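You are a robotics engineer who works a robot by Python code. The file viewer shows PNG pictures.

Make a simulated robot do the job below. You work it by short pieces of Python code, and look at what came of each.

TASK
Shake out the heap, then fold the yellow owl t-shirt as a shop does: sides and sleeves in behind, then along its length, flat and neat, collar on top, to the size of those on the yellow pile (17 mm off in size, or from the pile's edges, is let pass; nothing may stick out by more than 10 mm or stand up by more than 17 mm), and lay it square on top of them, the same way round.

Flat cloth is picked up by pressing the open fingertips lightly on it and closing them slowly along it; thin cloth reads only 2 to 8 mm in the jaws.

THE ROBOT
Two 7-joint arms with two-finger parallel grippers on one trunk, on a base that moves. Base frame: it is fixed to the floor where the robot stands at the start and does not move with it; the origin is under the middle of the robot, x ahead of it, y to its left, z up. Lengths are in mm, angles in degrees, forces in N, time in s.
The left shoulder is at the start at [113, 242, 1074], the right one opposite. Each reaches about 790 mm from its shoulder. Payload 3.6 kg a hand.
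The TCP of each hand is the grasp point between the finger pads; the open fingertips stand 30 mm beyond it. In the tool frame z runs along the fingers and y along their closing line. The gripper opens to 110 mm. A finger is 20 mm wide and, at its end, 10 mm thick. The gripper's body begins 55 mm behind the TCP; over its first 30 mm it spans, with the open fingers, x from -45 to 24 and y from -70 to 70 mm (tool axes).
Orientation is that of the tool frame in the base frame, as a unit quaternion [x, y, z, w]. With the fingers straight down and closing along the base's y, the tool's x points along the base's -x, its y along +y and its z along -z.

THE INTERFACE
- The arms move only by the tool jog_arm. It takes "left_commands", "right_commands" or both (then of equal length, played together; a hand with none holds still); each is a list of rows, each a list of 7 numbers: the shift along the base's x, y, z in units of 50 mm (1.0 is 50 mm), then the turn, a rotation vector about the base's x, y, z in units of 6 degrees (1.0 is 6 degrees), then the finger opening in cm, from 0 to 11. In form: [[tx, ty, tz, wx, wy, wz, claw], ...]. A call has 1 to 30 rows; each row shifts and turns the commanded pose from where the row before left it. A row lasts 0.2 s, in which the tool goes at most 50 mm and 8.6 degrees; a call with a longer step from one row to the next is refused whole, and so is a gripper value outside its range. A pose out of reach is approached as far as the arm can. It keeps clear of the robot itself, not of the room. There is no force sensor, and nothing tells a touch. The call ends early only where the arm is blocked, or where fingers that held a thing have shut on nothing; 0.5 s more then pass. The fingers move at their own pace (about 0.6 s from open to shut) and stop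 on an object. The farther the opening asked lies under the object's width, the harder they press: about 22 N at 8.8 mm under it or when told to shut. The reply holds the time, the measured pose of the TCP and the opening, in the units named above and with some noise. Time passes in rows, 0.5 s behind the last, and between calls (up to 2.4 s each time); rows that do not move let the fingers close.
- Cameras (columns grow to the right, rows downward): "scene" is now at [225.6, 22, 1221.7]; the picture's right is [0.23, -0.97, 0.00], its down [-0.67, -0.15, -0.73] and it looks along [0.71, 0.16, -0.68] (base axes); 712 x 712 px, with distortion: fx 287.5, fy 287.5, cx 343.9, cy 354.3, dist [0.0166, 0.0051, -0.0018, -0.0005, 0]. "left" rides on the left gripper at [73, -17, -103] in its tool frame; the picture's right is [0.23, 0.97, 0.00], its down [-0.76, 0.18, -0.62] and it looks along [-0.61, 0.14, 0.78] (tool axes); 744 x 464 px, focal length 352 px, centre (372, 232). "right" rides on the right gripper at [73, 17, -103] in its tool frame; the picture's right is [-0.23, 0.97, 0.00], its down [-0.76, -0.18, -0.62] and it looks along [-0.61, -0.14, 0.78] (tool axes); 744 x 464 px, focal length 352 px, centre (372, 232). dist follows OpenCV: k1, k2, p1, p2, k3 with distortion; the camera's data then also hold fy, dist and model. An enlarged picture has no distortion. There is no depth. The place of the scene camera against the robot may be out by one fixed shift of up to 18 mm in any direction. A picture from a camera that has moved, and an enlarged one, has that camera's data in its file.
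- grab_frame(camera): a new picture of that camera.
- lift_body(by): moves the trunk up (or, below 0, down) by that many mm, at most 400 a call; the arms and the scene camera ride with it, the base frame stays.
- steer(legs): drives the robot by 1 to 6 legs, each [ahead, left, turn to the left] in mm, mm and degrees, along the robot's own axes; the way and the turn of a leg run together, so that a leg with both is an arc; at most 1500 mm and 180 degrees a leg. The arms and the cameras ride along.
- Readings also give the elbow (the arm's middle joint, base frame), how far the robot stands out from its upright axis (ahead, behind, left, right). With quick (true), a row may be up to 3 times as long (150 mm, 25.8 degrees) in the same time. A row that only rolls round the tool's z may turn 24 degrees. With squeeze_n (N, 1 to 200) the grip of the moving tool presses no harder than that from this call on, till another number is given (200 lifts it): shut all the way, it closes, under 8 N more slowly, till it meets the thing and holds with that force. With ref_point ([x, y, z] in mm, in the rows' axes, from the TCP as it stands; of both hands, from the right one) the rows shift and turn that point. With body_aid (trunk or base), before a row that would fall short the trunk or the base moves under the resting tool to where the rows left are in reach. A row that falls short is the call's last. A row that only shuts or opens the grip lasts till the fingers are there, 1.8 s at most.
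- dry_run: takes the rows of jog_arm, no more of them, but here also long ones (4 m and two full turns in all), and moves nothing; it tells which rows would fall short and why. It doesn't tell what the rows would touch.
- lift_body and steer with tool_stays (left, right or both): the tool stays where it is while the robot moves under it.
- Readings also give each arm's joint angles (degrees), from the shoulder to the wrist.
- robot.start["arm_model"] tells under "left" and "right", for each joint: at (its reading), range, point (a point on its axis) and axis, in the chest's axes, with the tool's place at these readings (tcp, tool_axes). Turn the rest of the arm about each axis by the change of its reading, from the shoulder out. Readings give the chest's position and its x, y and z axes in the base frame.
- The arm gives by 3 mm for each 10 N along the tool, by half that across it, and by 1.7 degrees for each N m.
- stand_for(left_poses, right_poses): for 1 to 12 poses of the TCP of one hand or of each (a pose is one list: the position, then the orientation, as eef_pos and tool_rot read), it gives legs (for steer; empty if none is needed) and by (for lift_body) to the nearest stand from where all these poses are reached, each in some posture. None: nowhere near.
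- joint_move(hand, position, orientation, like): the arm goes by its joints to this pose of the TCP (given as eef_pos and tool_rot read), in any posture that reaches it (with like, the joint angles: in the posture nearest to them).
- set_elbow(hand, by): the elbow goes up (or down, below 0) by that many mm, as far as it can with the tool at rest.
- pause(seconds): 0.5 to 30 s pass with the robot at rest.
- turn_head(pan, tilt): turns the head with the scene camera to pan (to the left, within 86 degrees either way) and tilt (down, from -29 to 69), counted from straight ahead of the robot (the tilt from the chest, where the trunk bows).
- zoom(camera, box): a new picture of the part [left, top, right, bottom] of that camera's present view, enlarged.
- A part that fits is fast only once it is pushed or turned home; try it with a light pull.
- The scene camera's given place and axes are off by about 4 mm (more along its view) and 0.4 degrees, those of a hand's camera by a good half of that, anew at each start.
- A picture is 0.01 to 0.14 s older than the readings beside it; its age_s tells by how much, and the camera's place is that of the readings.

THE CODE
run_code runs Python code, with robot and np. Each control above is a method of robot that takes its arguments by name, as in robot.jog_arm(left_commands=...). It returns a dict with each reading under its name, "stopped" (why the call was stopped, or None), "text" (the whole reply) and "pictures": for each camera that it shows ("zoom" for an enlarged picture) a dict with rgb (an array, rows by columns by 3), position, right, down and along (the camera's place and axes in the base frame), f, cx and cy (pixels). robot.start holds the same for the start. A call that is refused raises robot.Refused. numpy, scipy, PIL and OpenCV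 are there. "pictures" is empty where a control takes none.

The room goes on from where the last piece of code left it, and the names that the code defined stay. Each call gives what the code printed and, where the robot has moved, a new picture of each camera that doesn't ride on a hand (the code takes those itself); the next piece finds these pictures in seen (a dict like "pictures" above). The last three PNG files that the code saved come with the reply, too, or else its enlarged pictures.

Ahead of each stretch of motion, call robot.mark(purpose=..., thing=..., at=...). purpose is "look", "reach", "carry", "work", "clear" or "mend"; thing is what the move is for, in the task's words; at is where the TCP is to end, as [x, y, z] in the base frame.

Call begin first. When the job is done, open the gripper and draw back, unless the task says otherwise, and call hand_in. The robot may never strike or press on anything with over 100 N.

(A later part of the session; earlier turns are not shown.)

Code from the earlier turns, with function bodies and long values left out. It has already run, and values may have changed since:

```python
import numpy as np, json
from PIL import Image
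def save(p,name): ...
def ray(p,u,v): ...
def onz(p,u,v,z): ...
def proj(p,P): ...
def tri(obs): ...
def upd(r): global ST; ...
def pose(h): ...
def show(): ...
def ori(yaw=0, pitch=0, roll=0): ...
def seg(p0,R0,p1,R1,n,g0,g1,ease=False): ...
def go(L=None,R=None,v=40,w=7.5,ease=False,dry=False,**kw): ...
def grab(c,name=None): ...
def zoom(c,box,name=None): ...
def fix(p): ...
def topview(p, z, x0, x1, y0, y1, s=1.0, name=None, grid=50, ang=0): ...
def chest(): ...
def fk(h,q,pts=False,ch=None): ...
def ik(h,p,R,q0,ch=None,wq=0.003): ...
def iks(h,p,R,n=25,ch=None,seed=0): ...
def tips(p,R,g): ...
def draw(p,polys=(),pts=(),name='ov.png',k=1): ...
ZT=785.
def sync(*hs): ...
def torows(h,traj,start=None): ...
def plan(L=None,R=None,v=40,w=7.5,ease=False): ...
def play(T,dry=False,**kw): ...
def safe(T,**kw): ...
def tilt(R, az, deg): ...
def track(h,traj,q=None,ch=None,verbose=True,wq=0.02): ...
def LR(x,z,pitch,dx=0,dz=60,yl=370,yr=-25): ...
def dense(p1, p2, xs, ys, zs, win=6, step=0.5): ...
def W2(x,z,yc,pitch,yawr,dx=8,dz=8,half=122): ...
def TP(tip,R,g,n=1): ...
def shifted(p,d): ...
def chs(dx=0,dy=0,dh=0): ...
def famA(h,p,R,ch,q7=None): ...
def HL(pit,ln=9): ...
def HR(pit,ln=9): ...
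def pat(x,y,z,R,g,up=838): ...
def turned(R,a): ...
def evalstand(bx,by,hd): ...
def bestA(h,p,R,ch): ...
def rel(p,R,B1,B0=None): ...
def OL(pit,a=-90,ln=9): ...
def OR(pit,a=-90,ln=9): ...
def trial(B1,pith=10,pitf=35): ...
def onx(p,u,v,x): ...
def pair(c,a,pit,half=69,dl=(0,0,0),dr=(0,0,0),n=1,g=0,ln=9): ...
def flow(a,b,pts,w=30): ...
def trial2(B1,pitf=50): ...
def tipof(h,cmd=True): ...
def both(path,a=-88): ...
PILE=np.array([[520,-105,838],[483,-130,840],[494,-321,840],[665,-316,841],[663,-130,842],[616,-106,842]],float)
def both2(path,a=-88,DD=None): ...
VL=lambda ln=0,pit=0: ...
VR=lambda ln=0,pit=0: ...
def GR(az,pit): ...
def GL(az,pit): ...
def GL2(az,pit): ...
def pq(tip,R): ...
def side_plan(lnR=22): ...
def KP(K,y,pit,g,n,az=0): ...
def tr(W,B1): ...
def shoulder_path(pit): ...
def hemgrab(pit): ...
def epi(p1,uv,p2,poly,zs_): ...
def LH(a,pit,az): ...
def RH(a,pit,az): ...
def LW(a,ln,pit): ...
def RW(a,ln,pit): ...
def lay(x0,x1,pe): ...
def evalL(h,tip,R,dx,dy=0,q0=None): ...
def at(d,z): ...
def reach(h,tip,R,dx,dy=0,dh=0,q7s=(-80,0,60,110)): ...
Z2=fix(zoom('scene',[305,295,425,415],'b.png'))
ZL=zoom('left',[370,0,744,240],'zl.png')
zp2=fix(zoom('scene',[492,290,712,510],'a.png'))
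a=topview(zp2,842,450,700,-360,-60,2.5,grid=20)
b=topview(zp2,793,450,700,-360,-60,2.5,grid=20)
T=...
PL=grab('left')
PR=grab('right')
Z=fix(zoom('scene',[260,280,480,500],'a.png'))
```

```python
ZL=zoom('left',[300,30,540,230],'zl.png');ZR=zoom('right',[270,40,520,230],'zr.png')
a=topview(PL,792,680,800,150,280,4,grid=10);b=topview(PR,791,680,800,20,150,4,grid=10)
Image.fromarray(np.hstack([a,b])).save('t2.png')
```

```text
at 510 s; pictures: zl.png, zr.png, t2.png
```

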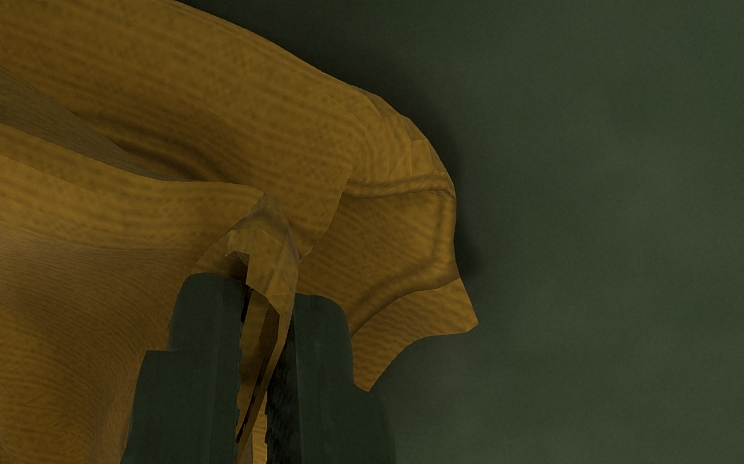

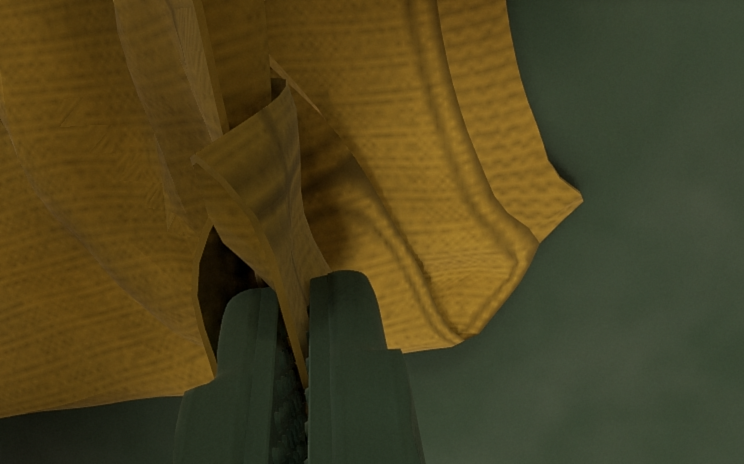

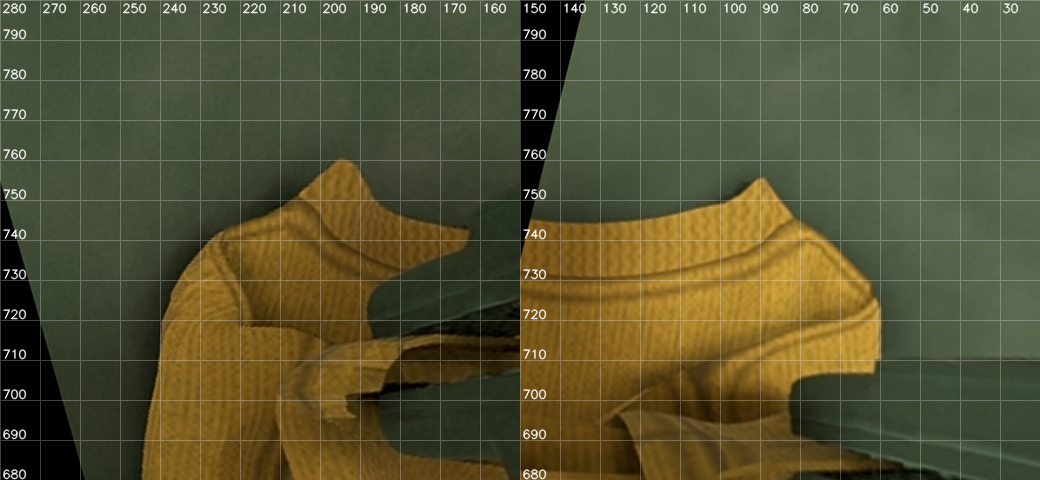

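```python
T=plan(L=[TP([722,218,822],HL(-14,11),0,2),TP([725,218,806],HL(-16,11),0,3)],
       R=[TP([718,92,825],HR(-14,11),0),TP([721,92,808],HR(-16,11),0)],v=30)
r=safe(T);show()
PL=grab('left');PR=grab('right')
Image.fromarray(np.vstack([PL['rgb'],PR['rgb']])).save('hands.png')
Z=fix(zoom('scene',[270,300,450,480],'a.png'))
topview(Z,ZT+18,490,800,0,300,2.5,'top.png',grid=25)
```

```text
dry: every row is in reach
left [732.2 223.9 834.3] z [-0.27 -0.19 -0.94] y [ 0.96 -0.   -0.27] w 7.4 elb [564.2, 451.1, 1026.3] q [96.5, 17.5, -84.8, 64.5, -115.7, 110.9, 102.3]
right [728.3  87.1 836.8] z [-0.27  0.19 -0.94] y [ 0.96  0.   -0.27] w 3.7 elb [569.0, -146.2, 1051.9] q [102.3, 14.1, -95.5, 63.3, -102.9, 103.0, -73.4]
t 511.9 base [148.1, 144.2, -0.0] chest [242.4, 144.0, 1075.5] head [5.0, 48.0]
at 513 s; pictures: scene, hands.png, a.png, top.png
```

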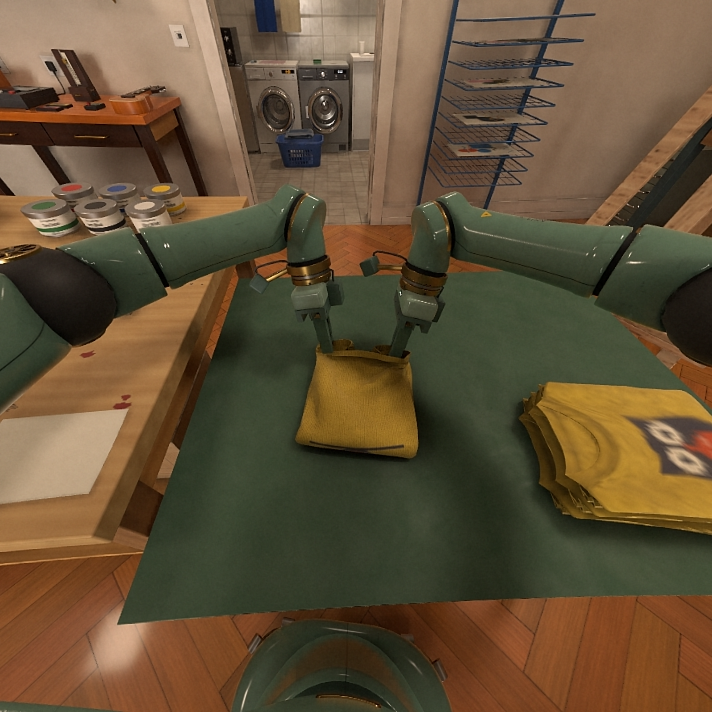

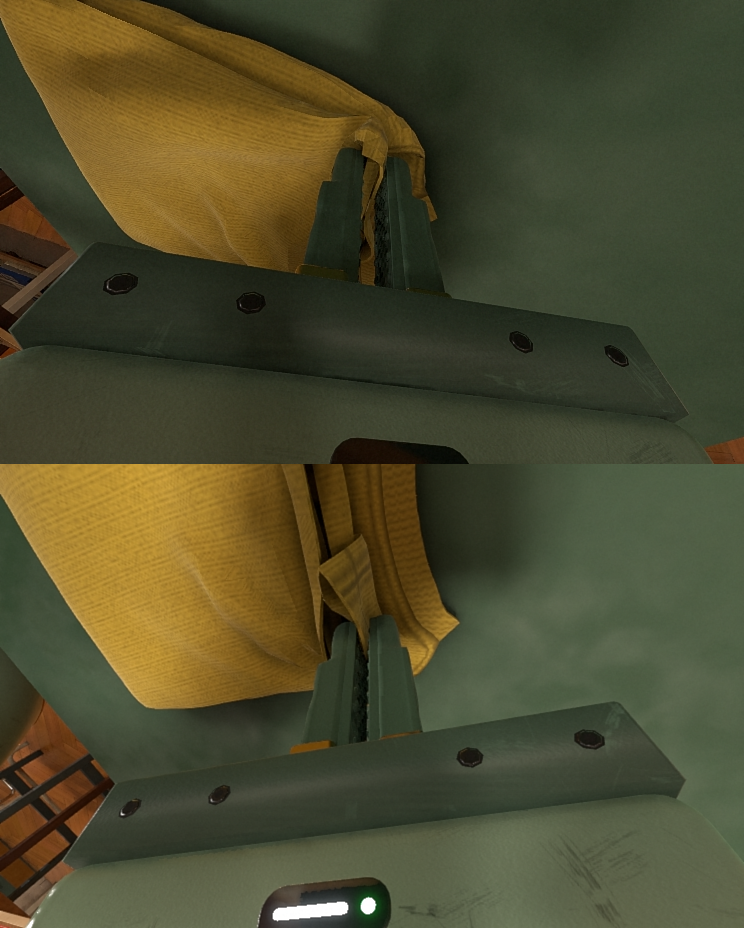

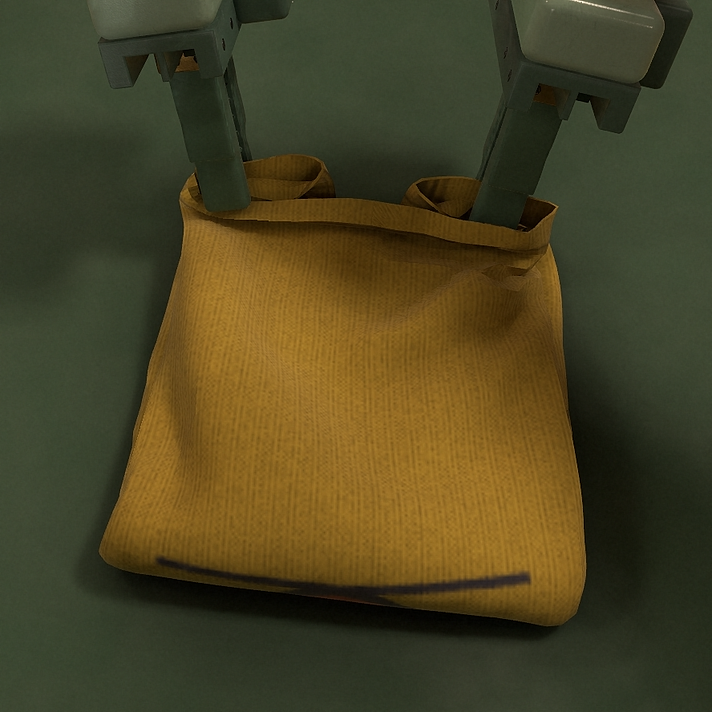

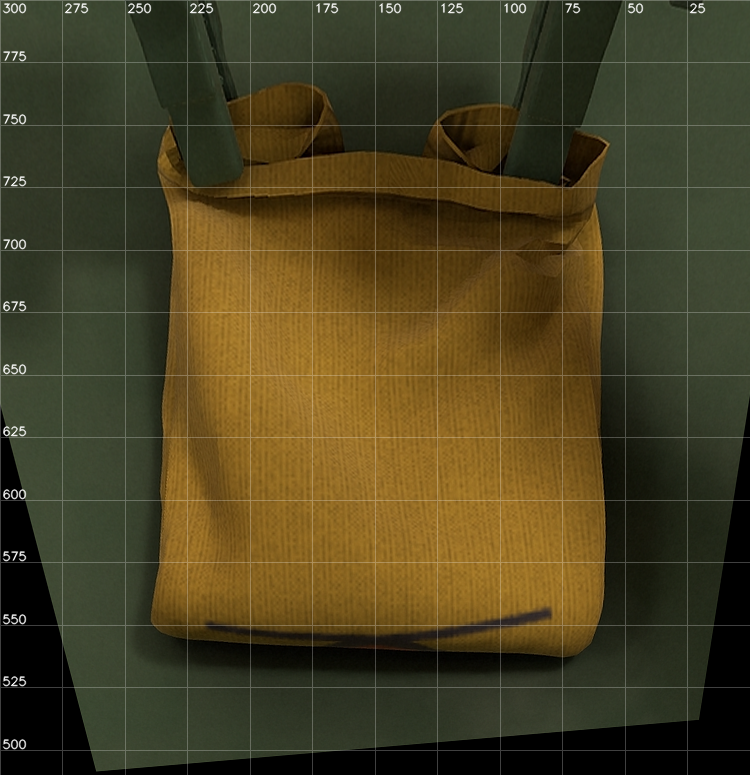

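```python
robot.mark(purpose='clear',thing='hem of the t-shirt',at=[752,225,875])
r=safe(plan(L=[TP([727,218,805],HL(-14,11),8,1),TP([733,218,805],HL(-12,11),18,2),TP([747,218,810],HL(-8,11),18,3),TP([754,219,828],HL(-6,11),20,2),TP([745,222,850],HL(-8,8),36,2)],
            R=[TP([723,92,807],HR(-14,11),4),TP([730,92,807],HR(-12,11),16),TP([745,92,811],HR(-8,11),16),TP([752,90,829],HR(-6,11),20),TP([742,78,852],HR(-8,8),36)],v=30));show()
PL=grab('left');PR=grab('right')
Image.fromarray(np.vstack([PL['rgb'],PR['rgb']])).save('hands.png')
Z=fix(zoom('scene',[270,300,450,480],'a.png'))
topview(Z,ZT+18,490,800,0,300,2.5,'top.png',grid=25)
```

```text
dry: every row is in reach
left [748.  226.2 879.7] z [-0.14 -0.14 -0.98] y [ 0.99 -0.   -0.14] w 35.6 elb [566.1, 455.1, 1057.1] q [102.4, 18.3, -85.5, 68.7, -119.0, 111.1, 105.0]
right [745.1  73.8 882.3] z [-0.14  0.14 -0.98] y [ 0.99 -0.01 -0.14] w 35.6 elb [568.0, -159.2, 1085.1] q [108.6, 16.4, -96.1, 67.9, -105.9, 102.7, -70.9]
t 515.4 base [148.1, 144.2, -0.0] chest [242.5, 144.0, 1075.5] head [5.0, 48.0]
at 515 s; pictures: scene, hands.png, a.png, top.png
```

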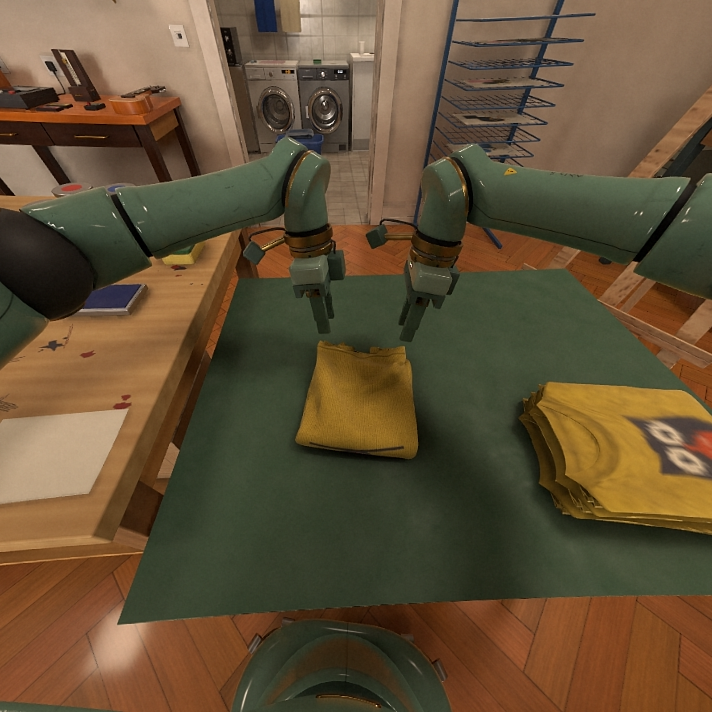

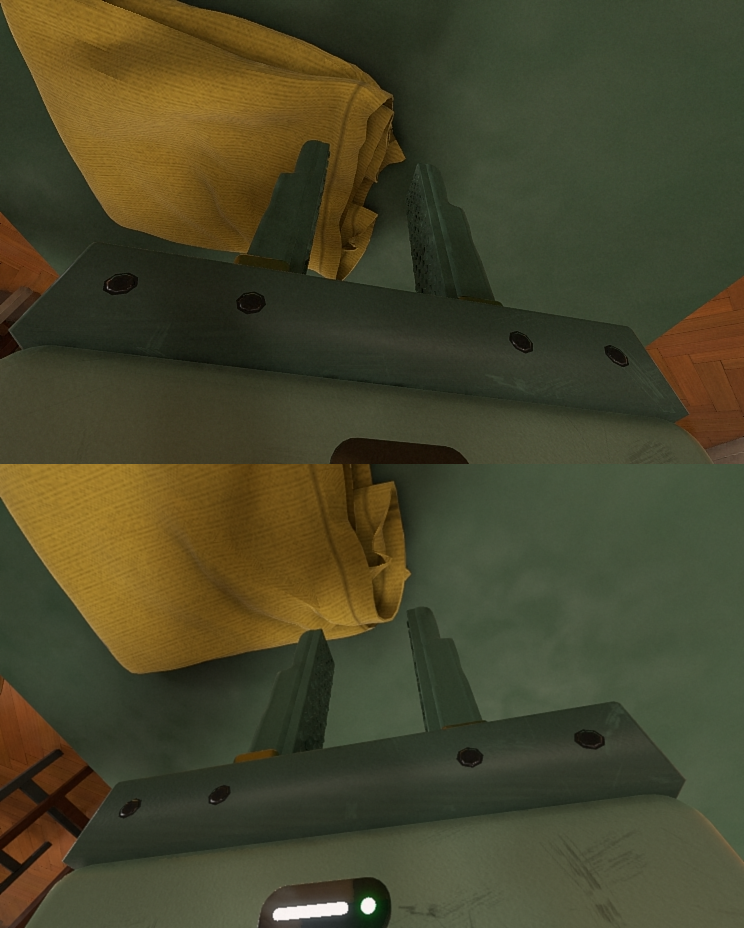

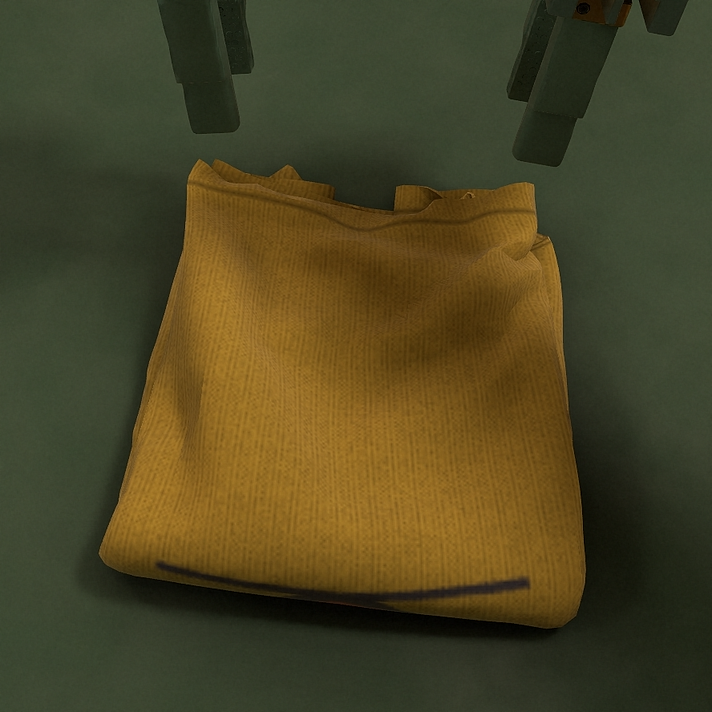

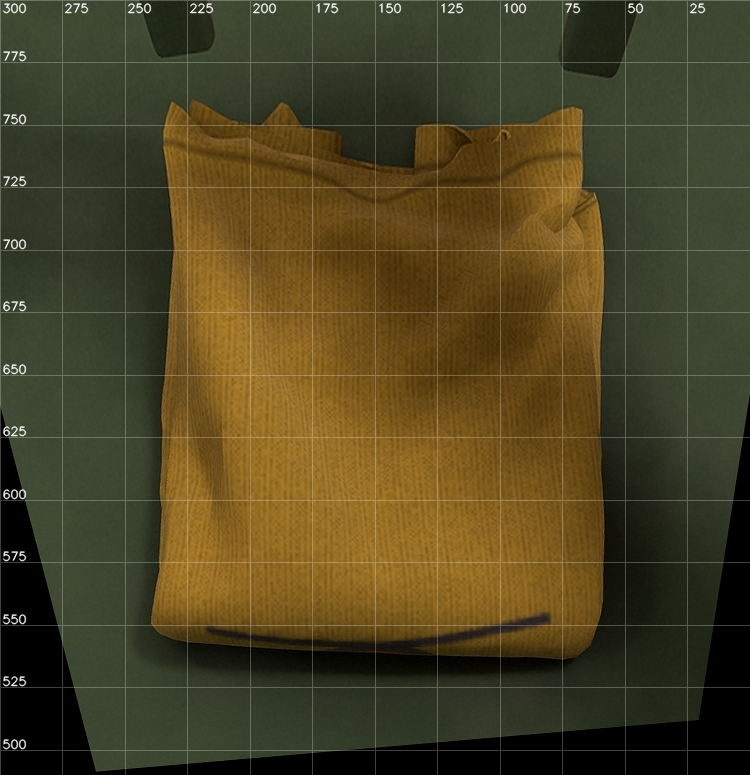

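```python
Z2=fix(zoom('scene',[305,320,425,440],'b.png'))
ZR=zoom('right',[270,0,450,180],'zr.png');ZL=zoom('left',[270,70,480,290],'zl.png');ZLs=shifted(ZL,np.array([2,-8,4.]))
ZRb=zoom('right',[0,0,400,250]);ZLb=shifted(zoom('left',[0,0,440,275]),np.array([2,-8,4.]))
Zs=fix(zoom('scene',[290,335,425,470]))
D=dense(ZRb,Zs,[560,590,620,650,680,710],[125,105,90,75],np.arange(792,840,1.),win=8)
print(D[:,:,1]);print(D[:,:,0].round(2))
D=dense(ZLb,Zs,[560,590,620,650,680,710],[222,205,185,160],np.arange(792,840,1.),win=8)
print(D[:,:,1]);print(D[:,:,0].round(2))
```

```text
[[800. 801. 803. 798.]
 [812. 816. 821. 803.]
 [811. 798. 828. 801.]
 [813. 838. 804. 805.]
 [813. 827. 793. 824.]
 [806. 814. 793. 831.]]
[[0.33 0.32 0.24 0.25]
 [0.55 0.42 0.36 0.33]
 [0.45 0.34 0.38 0.37]
 [0.36 0.16 0.3  0.28]
 [0.46 0.13 0.31 0.15]
 [0.5  0.36 0.25 0.24]]
[[794. 801. 799. 815.]
 [820. 817. 812. 835.]
 [838. 834. 813. 836.]
 [822. 830. 824. 832.]
 [823. 827. 809. 809.]
 [820. 801. 832. 792.]]
[[0.09 0.18 0.13 0.13]
 [0.2  0.17 0.19 0.16]
 [0.19 0.23 0.19 0.21]
 [0.18 0.26 0.14 0.14]
 [0.21 0.13 0.19 0.56]
 [0.32 0.17 0.21 0.14]]
at 515 s; pictures: b.png, zr.png, zl.png
```

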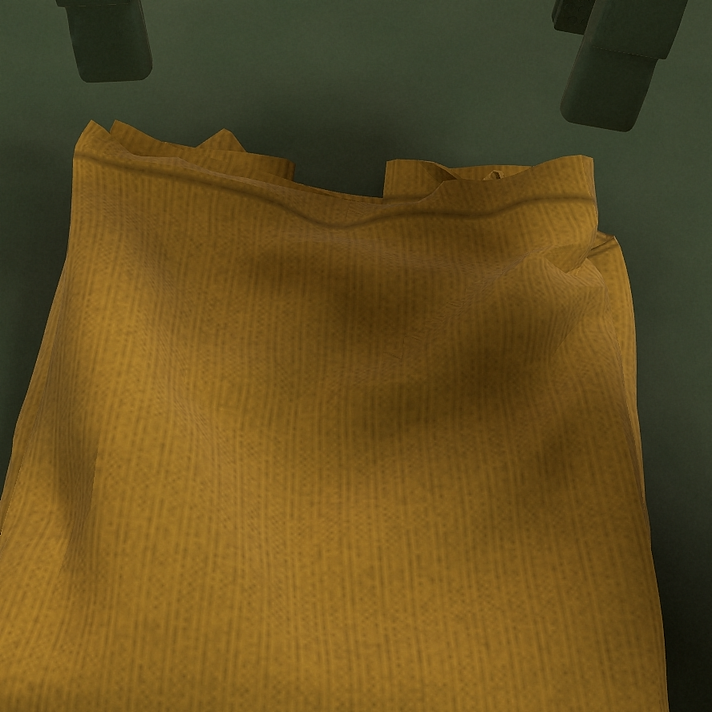

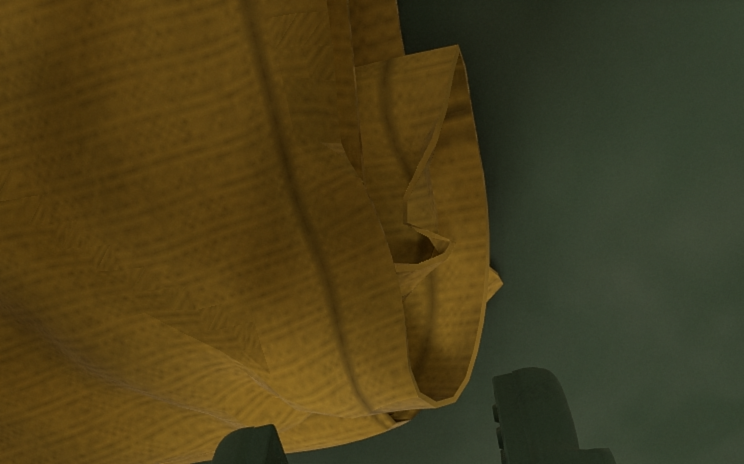

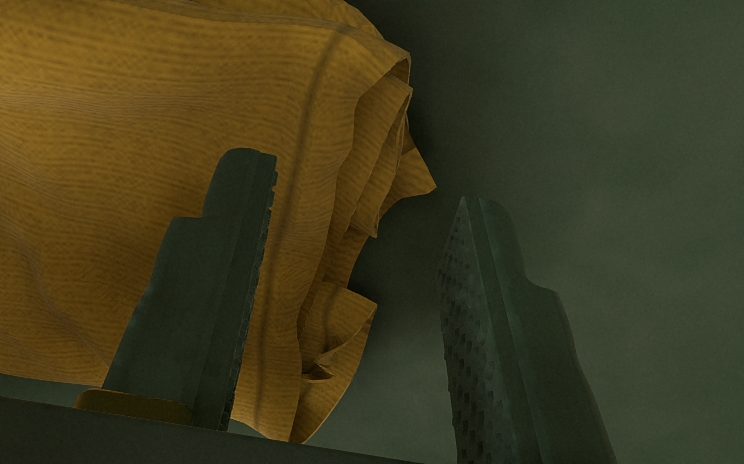

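```python
for n,a,b in[('R flap corner',(459,45),(387,159)),('R hem crease',(455,401),(590,157)),('R inner pleat',(450,243),(498,170)),('R sh corner',(414,419),(616,237)),('front hem mid',(343,142),(455,180))]:
    print(n,tri([(ZR,*a),(Z2,*b)]))
for n,a,b in[('L tip',(437,188),(225,128)),('L hem crease',(410,54),(92,120)),('L inner crease',(413,90),(116,120)),('L flap corner',(377,236),(292,159)),('R flap corner',(377,305),(387,159))]:
    print(n,tri([(ZLs,*a),(Z2,*b)]))
print('R tip',onz(ZR,503,283,789).round(1))
```

```text
R flap corner (array([756.5, 132.7, 796. ]), [0.2, 0.2])
R hem crease (array([745.3,  70.9, 814. ]), [0.8, 0.8])
R inner pleat (array([748.6,  98.6, 802. ]), [1.2, 1.2])
R sh corner (array([730.9,  60.7, 792.9]), [1.3, 1.3])
front hem mid (array([734.3, 117.3, 811.5]), [5.2, 5.2])
L tip (array([763.3, 187.7, 797.9]), [0.9, 0.9])
L hem crease (array([746.1, 229.4, 815. ]), [1.6, 1.6])
L inner crease (array([748.7, 221.5, 813.6]), [0.8, 0.8])
L flap corner (array([751.2, 164.8, 797.3]), [1.3, 1.3])
R flap corner (array([758.1, 133.5, 792.8]), [1.3, 1.3])
R tip [756.1  87.4 789. ]
at 515 s; pictures: none, as the robot has not moved
```

```python
robot.mark(purpose='work',thing='folded t-shirt: smooth the top half back',at=[628,222,832])
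Rl,Rr=HL(0,8),HR(0,8)
T=plan(L=[TP([690,220,845],HL(-3,8),70,2),TP([655,219,828],Rl,90,2),TP([655,219,802],Rl,90,3),TP([655,219,802],Rl,90,1),TP([628,219,802],Rl,90,6),TP([628,219,802],Rl,90,1)],
       R=[TP([688,79,847],HR(-3,8),70),TP([652,80,830],Rr,90),TP([652,80,805],Rr,90),TP([652,80,805],Rr,90),TP([625,80,805],Rr,90),TP([625,80,805],Rr,90)],v=35)
r=safe(T);show()
PL=grab('left');PR=grab('right')
Image.fromarray(np.vstack([PL['rgb'],PR['rgb']])).save('hands.png')
Z=fix(zoom('scene',[270,310,450,490],'a.png'))
topview(Z,ZT+18,490,800,0,300,2.5,'top.png',grid=25)
```

```text
dry: every row is in reach
left [627.2 223.5 832. ] z [-0.   -0.14 -0.99] y [ 1. -0.  0.] w 90.2 elb [536.0, 523.9, 1011.1] q [92.3, 31.6, -83.8, 109.7, -131.1, 103.1, 134.9]
right [624.1  75.8 835.6] z [ 0.    0.14 -0.99] y [ 1. -0.  0.] w 90.2 elb [545.0, -227.0, 1052.2] q [102.1, 29.6, -94.8, 109.5, -121.1, 92.2, -37.4]
t 518.9 base [148.1, 144.2, -0.0] chest [242.3, 143.9, 1075.8] head [5.0, 48.0]
at 519 s; pictures: scene, hands.png, a.png, top.png
```

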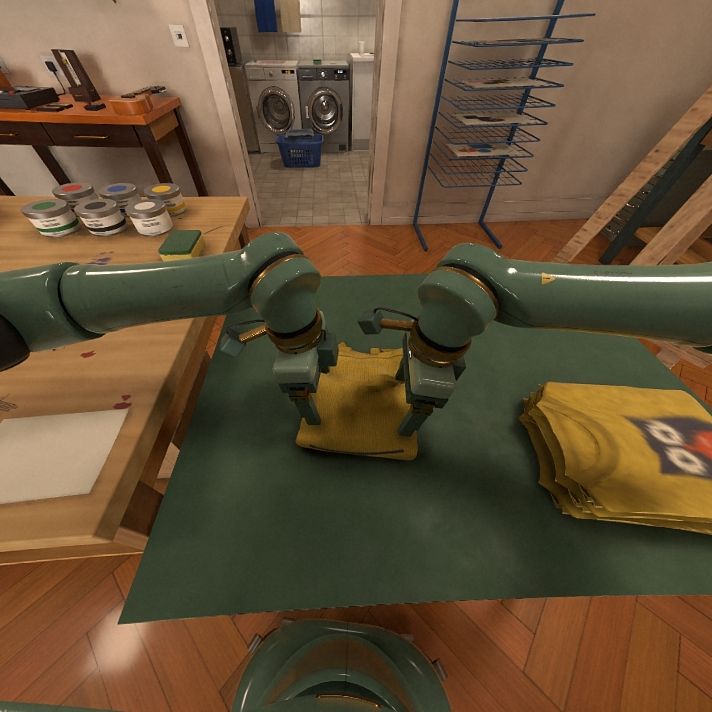

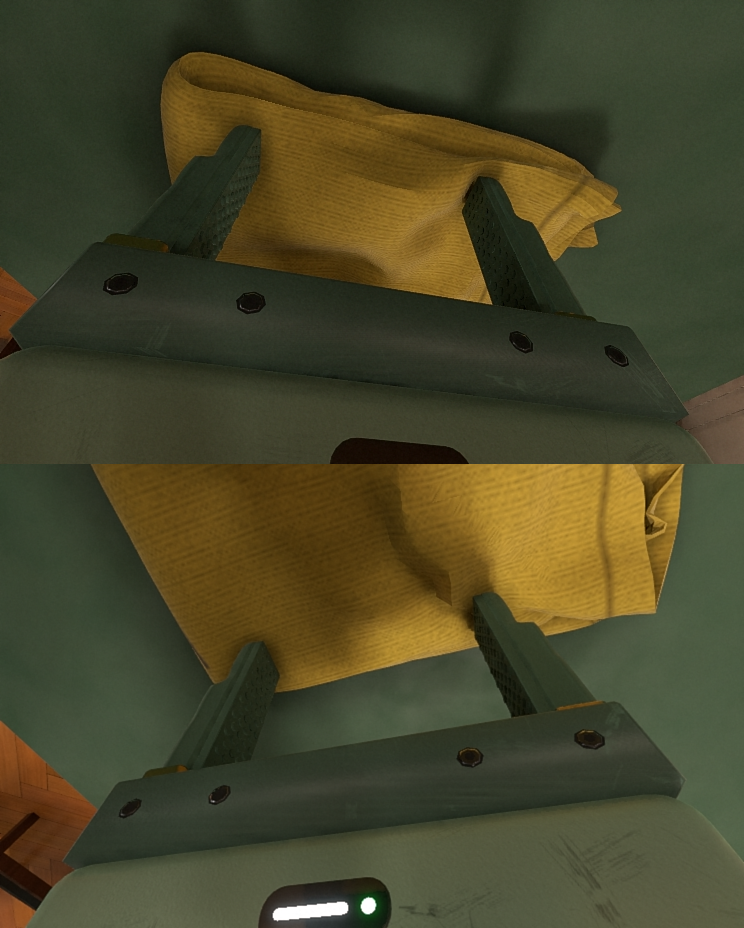

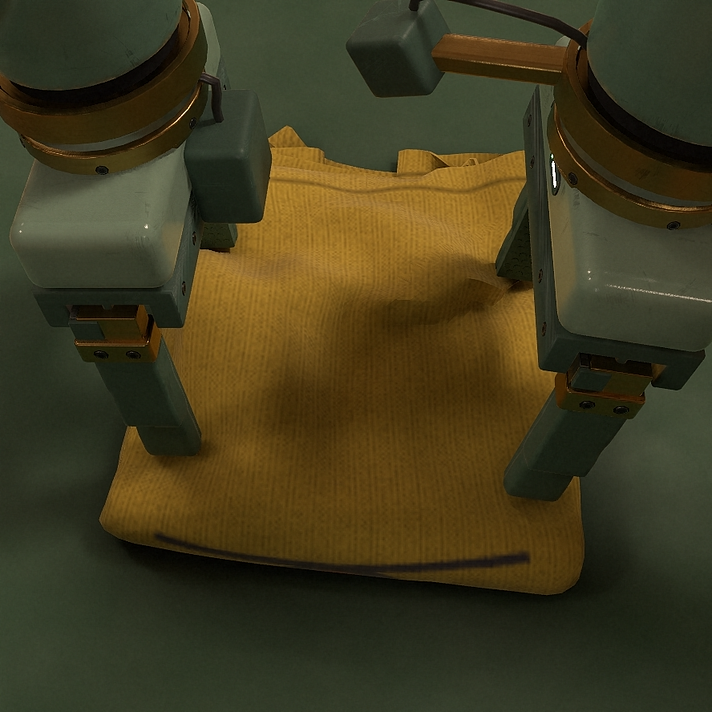

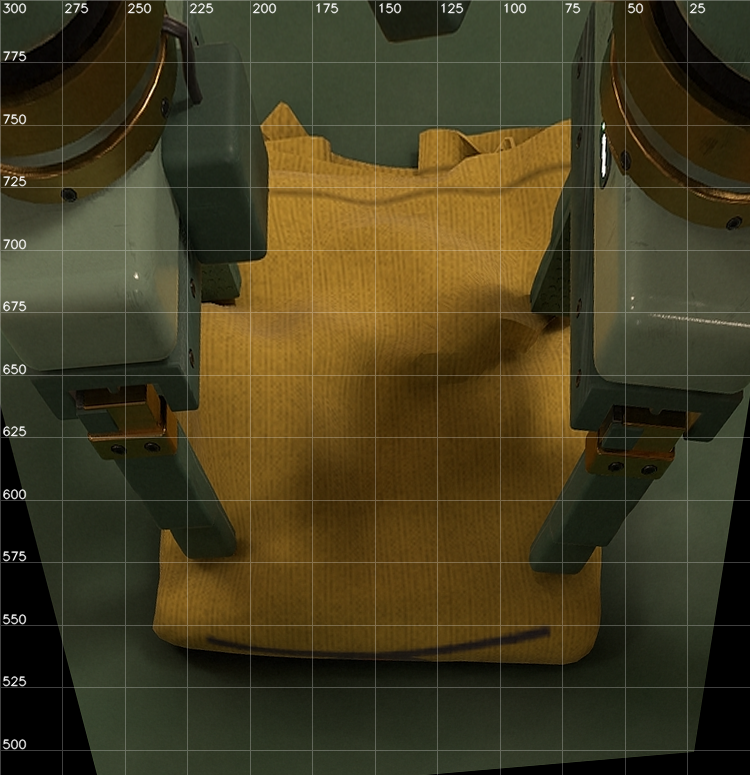

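```python
T=plan(L=[TP([627,219,798],Rl,90,2),TP([607,219,798],Rl,90,5),TP([607,219,798],Rl,90,1)],
       R=[TP([624,80,800.5],Rr,90),TP([604,80,800.5],Rr,90),TP([604,80,800.5],Rr,90)],v=35)
r=safe(T);show()
PL=grab('left');PR=grab('right')
Image.fromarray(np.vstack([PL['rgb'],PR['rgb']])).save('hands.png')
Z=fix(zoom('scene',[270,310,450,490],'a.png'))
topview(Z,ZT+18,490,800,0,300,2.5,'top.png',grid=25)
```

```text
dry: every row is in reach
left [606.  223.3 827.6] z [-0.   -0.14 -0.99] y [ 1. -0.  0.] w 90.2 elb [532.2, 529.1, 1006.0] q [91.1, 32.6, -84.0, 114.4, -132.6, 103.4, 138.4]
right [602.9  76.3 831.6] z [ 0.    0.14 -0.99] y [ 1. -0.  0.] w 90.2 elb [543.1, -231.1, 1049.2] q [101.4, 30.5, -95.1, 114.2, -122.8, 92.2, -33.5]
t 520.9 base [148.1, 144.2, -0.0] chest [242.3, 143.9, 1075.8] head [5.0, 48.0]
at 521 s; pictures: scene, hands.png, a.png, top.png
```

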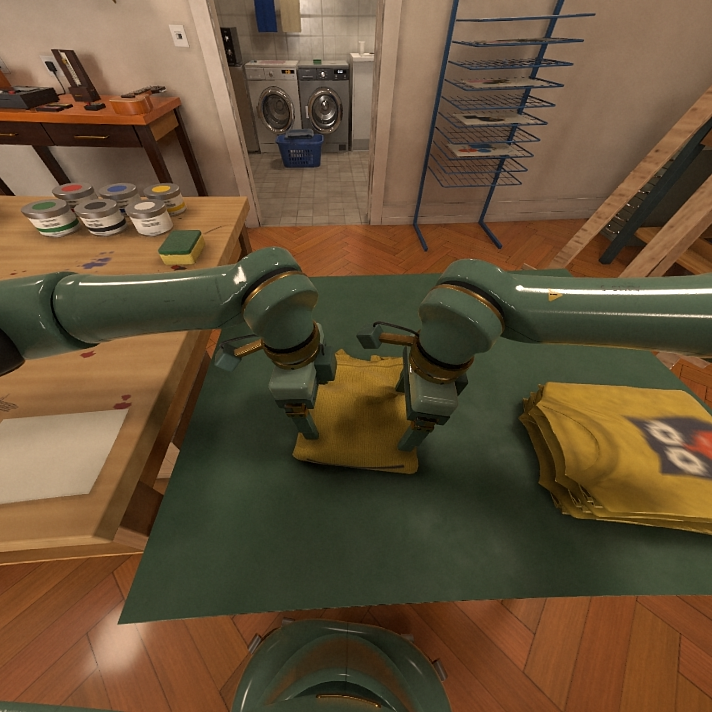

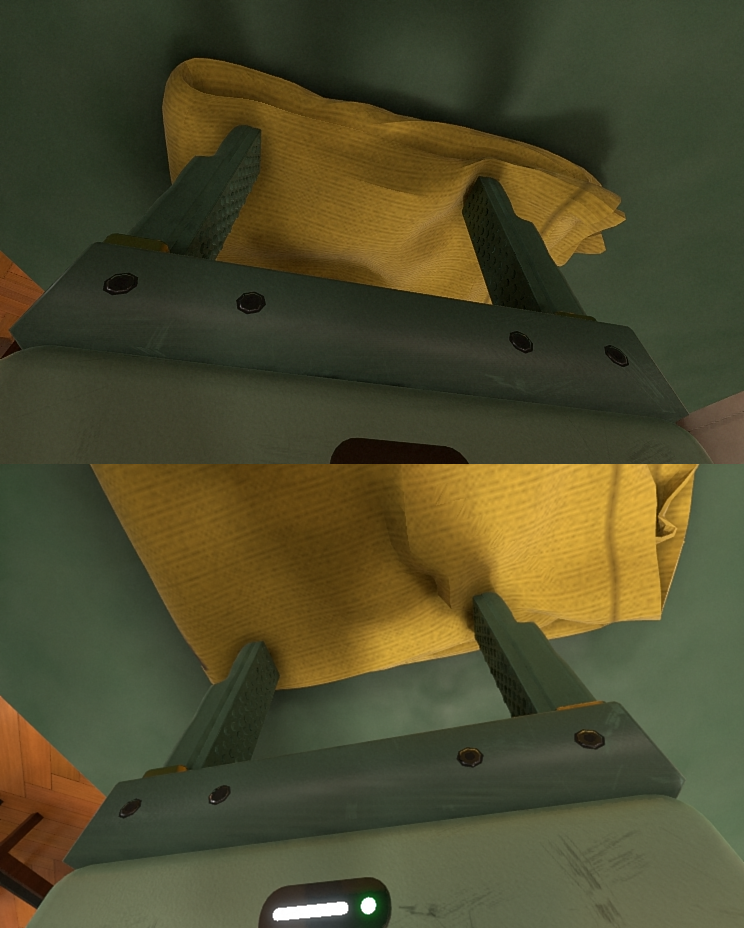

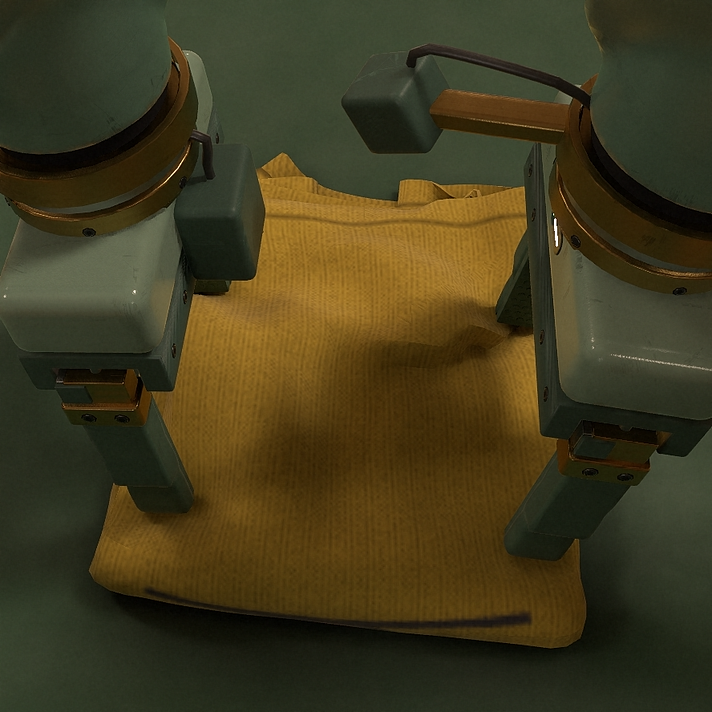

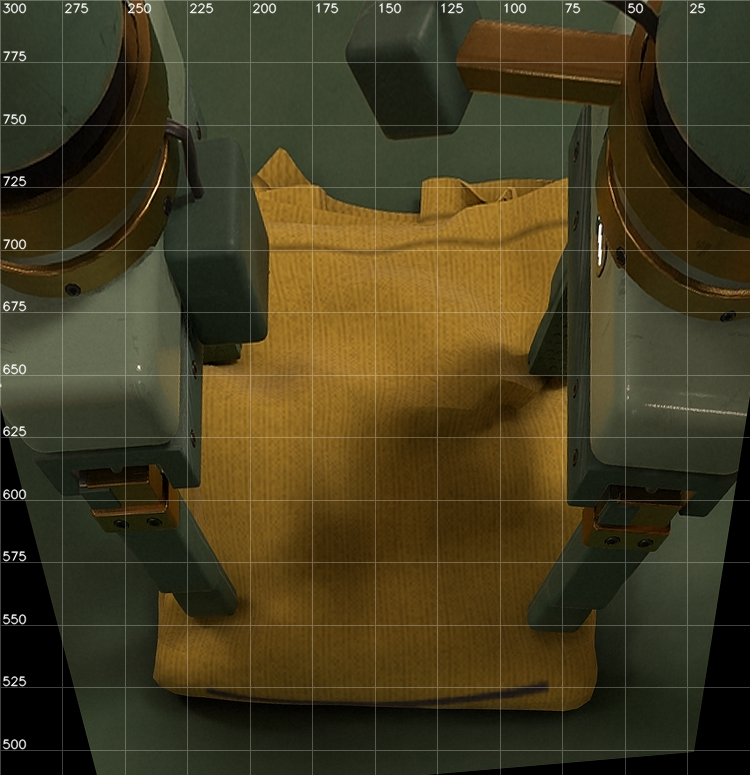

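```python
robot.mark(purpose='reach',thing='hem of the folded t-shirt',at=[724,226,835])
Rl,Rr=HL(-10,7),HR(-10,7)
T=plan(L=[TP([612,219,835],HL(0,8),80,2),TP([690,221,850],HL(-6,8),50,2),TP([722,223,842],Rl,36,2)],
       R=[TP([609,80,837],HR(0,8),80),TP([690,80,852],HR(-6,8),50),TP([722,80,844],Rr,36)],v=42)
r=safe(T);show()
PL=grab('left');PR=grab('right')
Z2=fix(zoom('scene',[305,320,425,440],'b.png'))
ZR=zoom('right',[270,0,450,180],'zr.png');ZL=zoom('left',[270,40,480,260],'zl.png');ZLs=shifted(ZL,np.array([2,-8,4.]))
a=topview(PL,802,660,780,150,280,4,grid=10);b=topview(PR,805,660,780,20,150,4,grid=10)
Image.fromarray(np.hstack([a,b])).save('t2.png')
```

```text
dry: every row is in reach
left [725.5 226.9 872. ] z [-0.17 -0.12 -0.98] y [ 0.98 -0.   -0.17] w 36.3 elb [564.1, 465.2, 1051.8] q [101.4, 20.0, -85.9, 73.8, -118.8, 112.1, 107.9]
right [725.9  77.1 874.9] z [-0.17  0.12 -0.98] y [ 0.99 -0.   -0.17] w 36.3 elb [567.0, -162.1, 1082.0] q [108.0, 17.1, -96.4, 71.9, -106.2, 103.5, -68.2]
t 522.8 base [148.1, 144.2, -0.0] chest [242.1, 143.9, 1075.9] head [5.0, 48.0]
at 523 s; pictures: scene, zr.png, zl.png, t2.png
```

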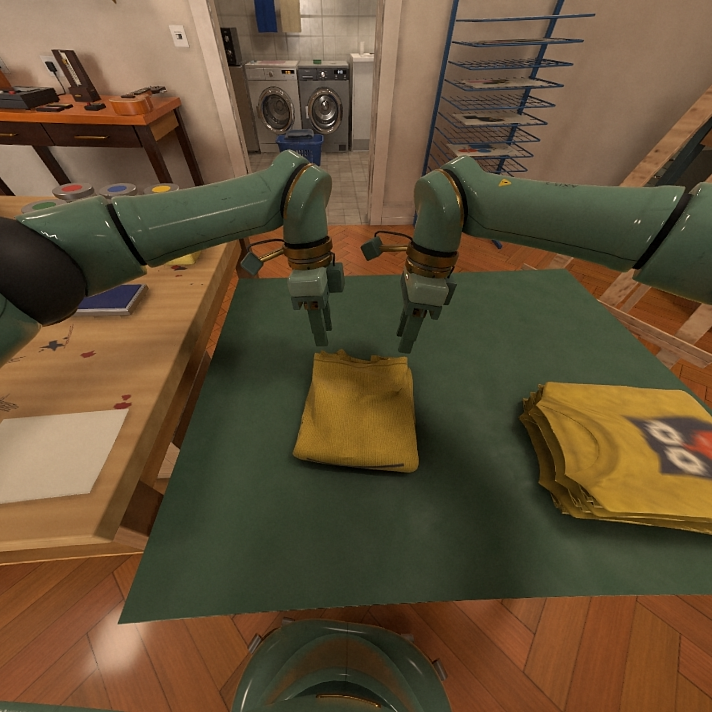

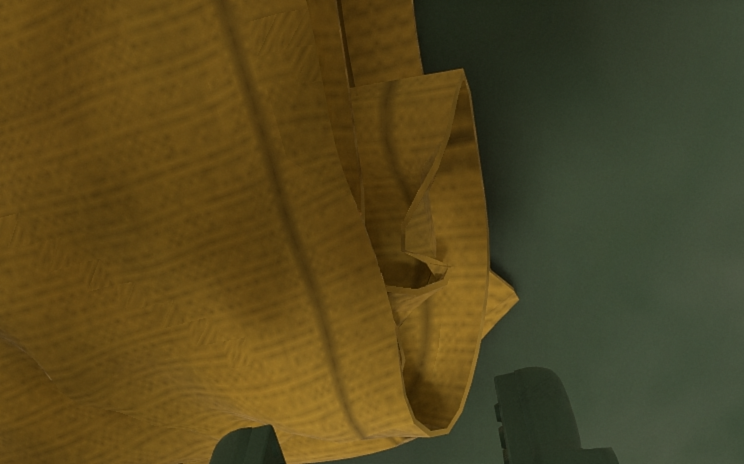

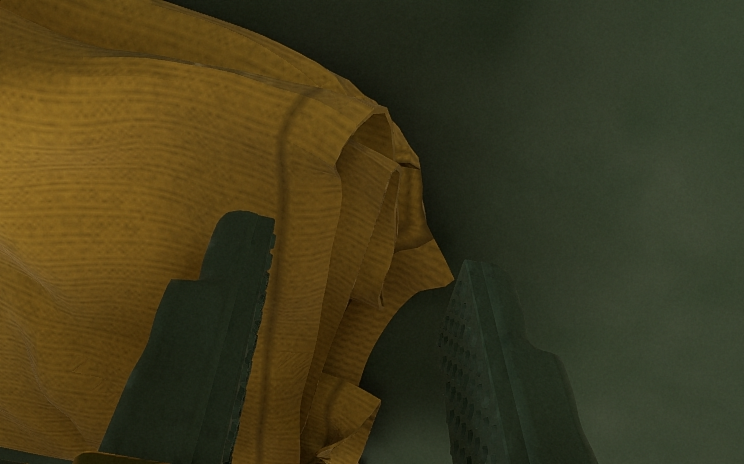

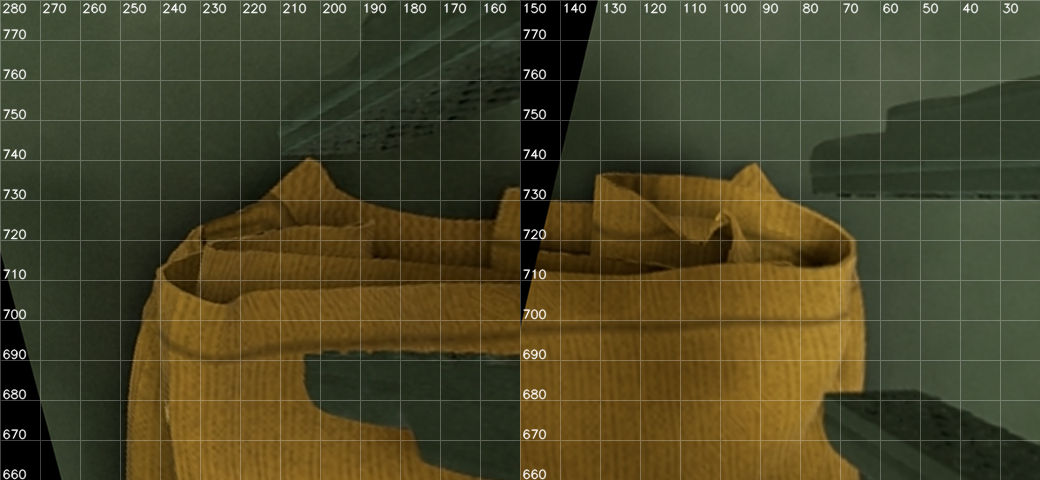

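```python
Image.fromarray(Z2['rgb']).save('b.png')
print('R tip',onz(ZR,519,297,789).round(1),'L tip',onz(ZL,454,284,793).round(1))
for z in(795,800,805,810,815):
    print(z,'R',[onz(ZR,*q,z).round(0)[:2].tolist() for q in[(464,69),(488,260),(472,380),(447,430),(402,390),(380,270)]])
for z in(793,798,803,808,813):
    print(z,'L',[onz(ZL,*q,z).round(0)[:2].tolist() for q in[(383,305),(399,165),(385,108),(338,165),(335,240)]])
```

```text
R tip [737.3  87.1 789. ] L tip [742.2 195.3 793. ]
795 R [[735.0, 130.0], [733.0, 97.0], [725.0, 73.0], [718.0, 63.0], [710.0, 73.0], [711.0, 99.0]]
800 R [[736.0, 130.0], [734.0, 98.0], [726.0, 75.0], [719.0, 65.0], [711.0, 75.0], [713.0, 100.0]]
805 R [[736.0, 131.0], [735.0, 99.0], [727.0, 77.0], [720.0, 67.0], [713.0, 77.0], [714.0, 101.0]]
810 R [[737.0, 131.0], [736.0, 100.0], [728.0, 78.0], [721.0, 69.0], [714.0, 79.0], [715.0, 102.0]]
815 R [[738.0, 131.0], [736.0, 101.0], [729.0, 80.0], [722.0, 71.0], [715.0, 80.0], [717.0, 103.0]]
793 L [[725.0, 181.0], [719.0, 224.0], [712.0, 237.0], [704.0, 219.0], [707.0, 197.0]]
798 L [[725.0, 185.0], [719.0, 226.0], [712.0, 239.0], [704.0, 222.0], [708.0, 201.0]]
803 L [[725.0, 189.0], [719.0, 229.0], [713.0, 241.0], [705.0, 224.0], [708.0, 204.0]]
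808 L [[725.0, 192.0], [719.0, 231.0], [713.0, 243.0], [706.0, 227.0], [709.0, 207.0]]
813 L [[725.0, 196.0], [719.0, 234.0], [713.0, 245.0], [706.0, 229.0], [709.0, 210.0]]
at 523 s; pictures: b.png
```

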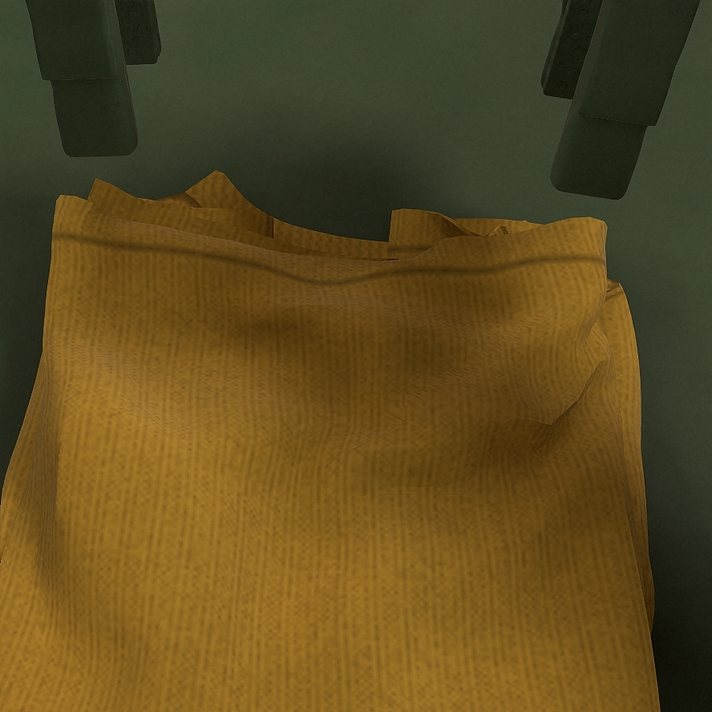

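```python
Rl,Rr=HL(-10,7),HR(-10,7)
T=plan(L=[TP([715,221,818],Rl,38,2),TP([715,221,800],Rl,38,3),TP([702,221,800],Rl,12,5),TP([700,221,800],Rl,0,2),(None,None,0,1),TP([697,221,825],Rl,0,3)],
       R=[TP([720,82,820],Rr,40),TP([720,82,801],Rr,40),TP([706,82,801.5],Rr,12),TP([704,82,801.5],Rr,0),(None,None,0,1),TP([701,82,827],Rr,0)],v=30)
r=safe(T);show()
PL=grab('left');PR=grab('right')
Z2=fix(zoom('scene',[295,320,435,460],'b.png'))
ZR=zoom('right',[250,20,520,220],'zr.png');ZL=zoom('left',[240,40,520,260],'zl.png')
```

```text
dry: every row is in reach
left [700.6 224.6 854.3] z [-0.17 -0.12 -0.98] y [ 0.98 -0.   -0.17] w 3.4 elb [558.0, 479.0, 1038.0] q [98.6, 22.7, -85.3, 81.6, -119.9, 110.0, 113.8]
right [705.2  78.5 857.1] z [-0.17  0.12 -0.98] y [ 0.98 -0.   -0.17] w 2.5 elb [564.1, -174.0, 1072.0] q [106.1, 19.3, -96.3, 78.4, -107.1, 100.8, -62.9]
t 527.4 base [148.1, 144.2, -0.0] chest [242.3, 143.9, 1075.8] head [5.0, 48.0]
at 528 s; pictures: scene, b.png, zr.png, zl.png
```

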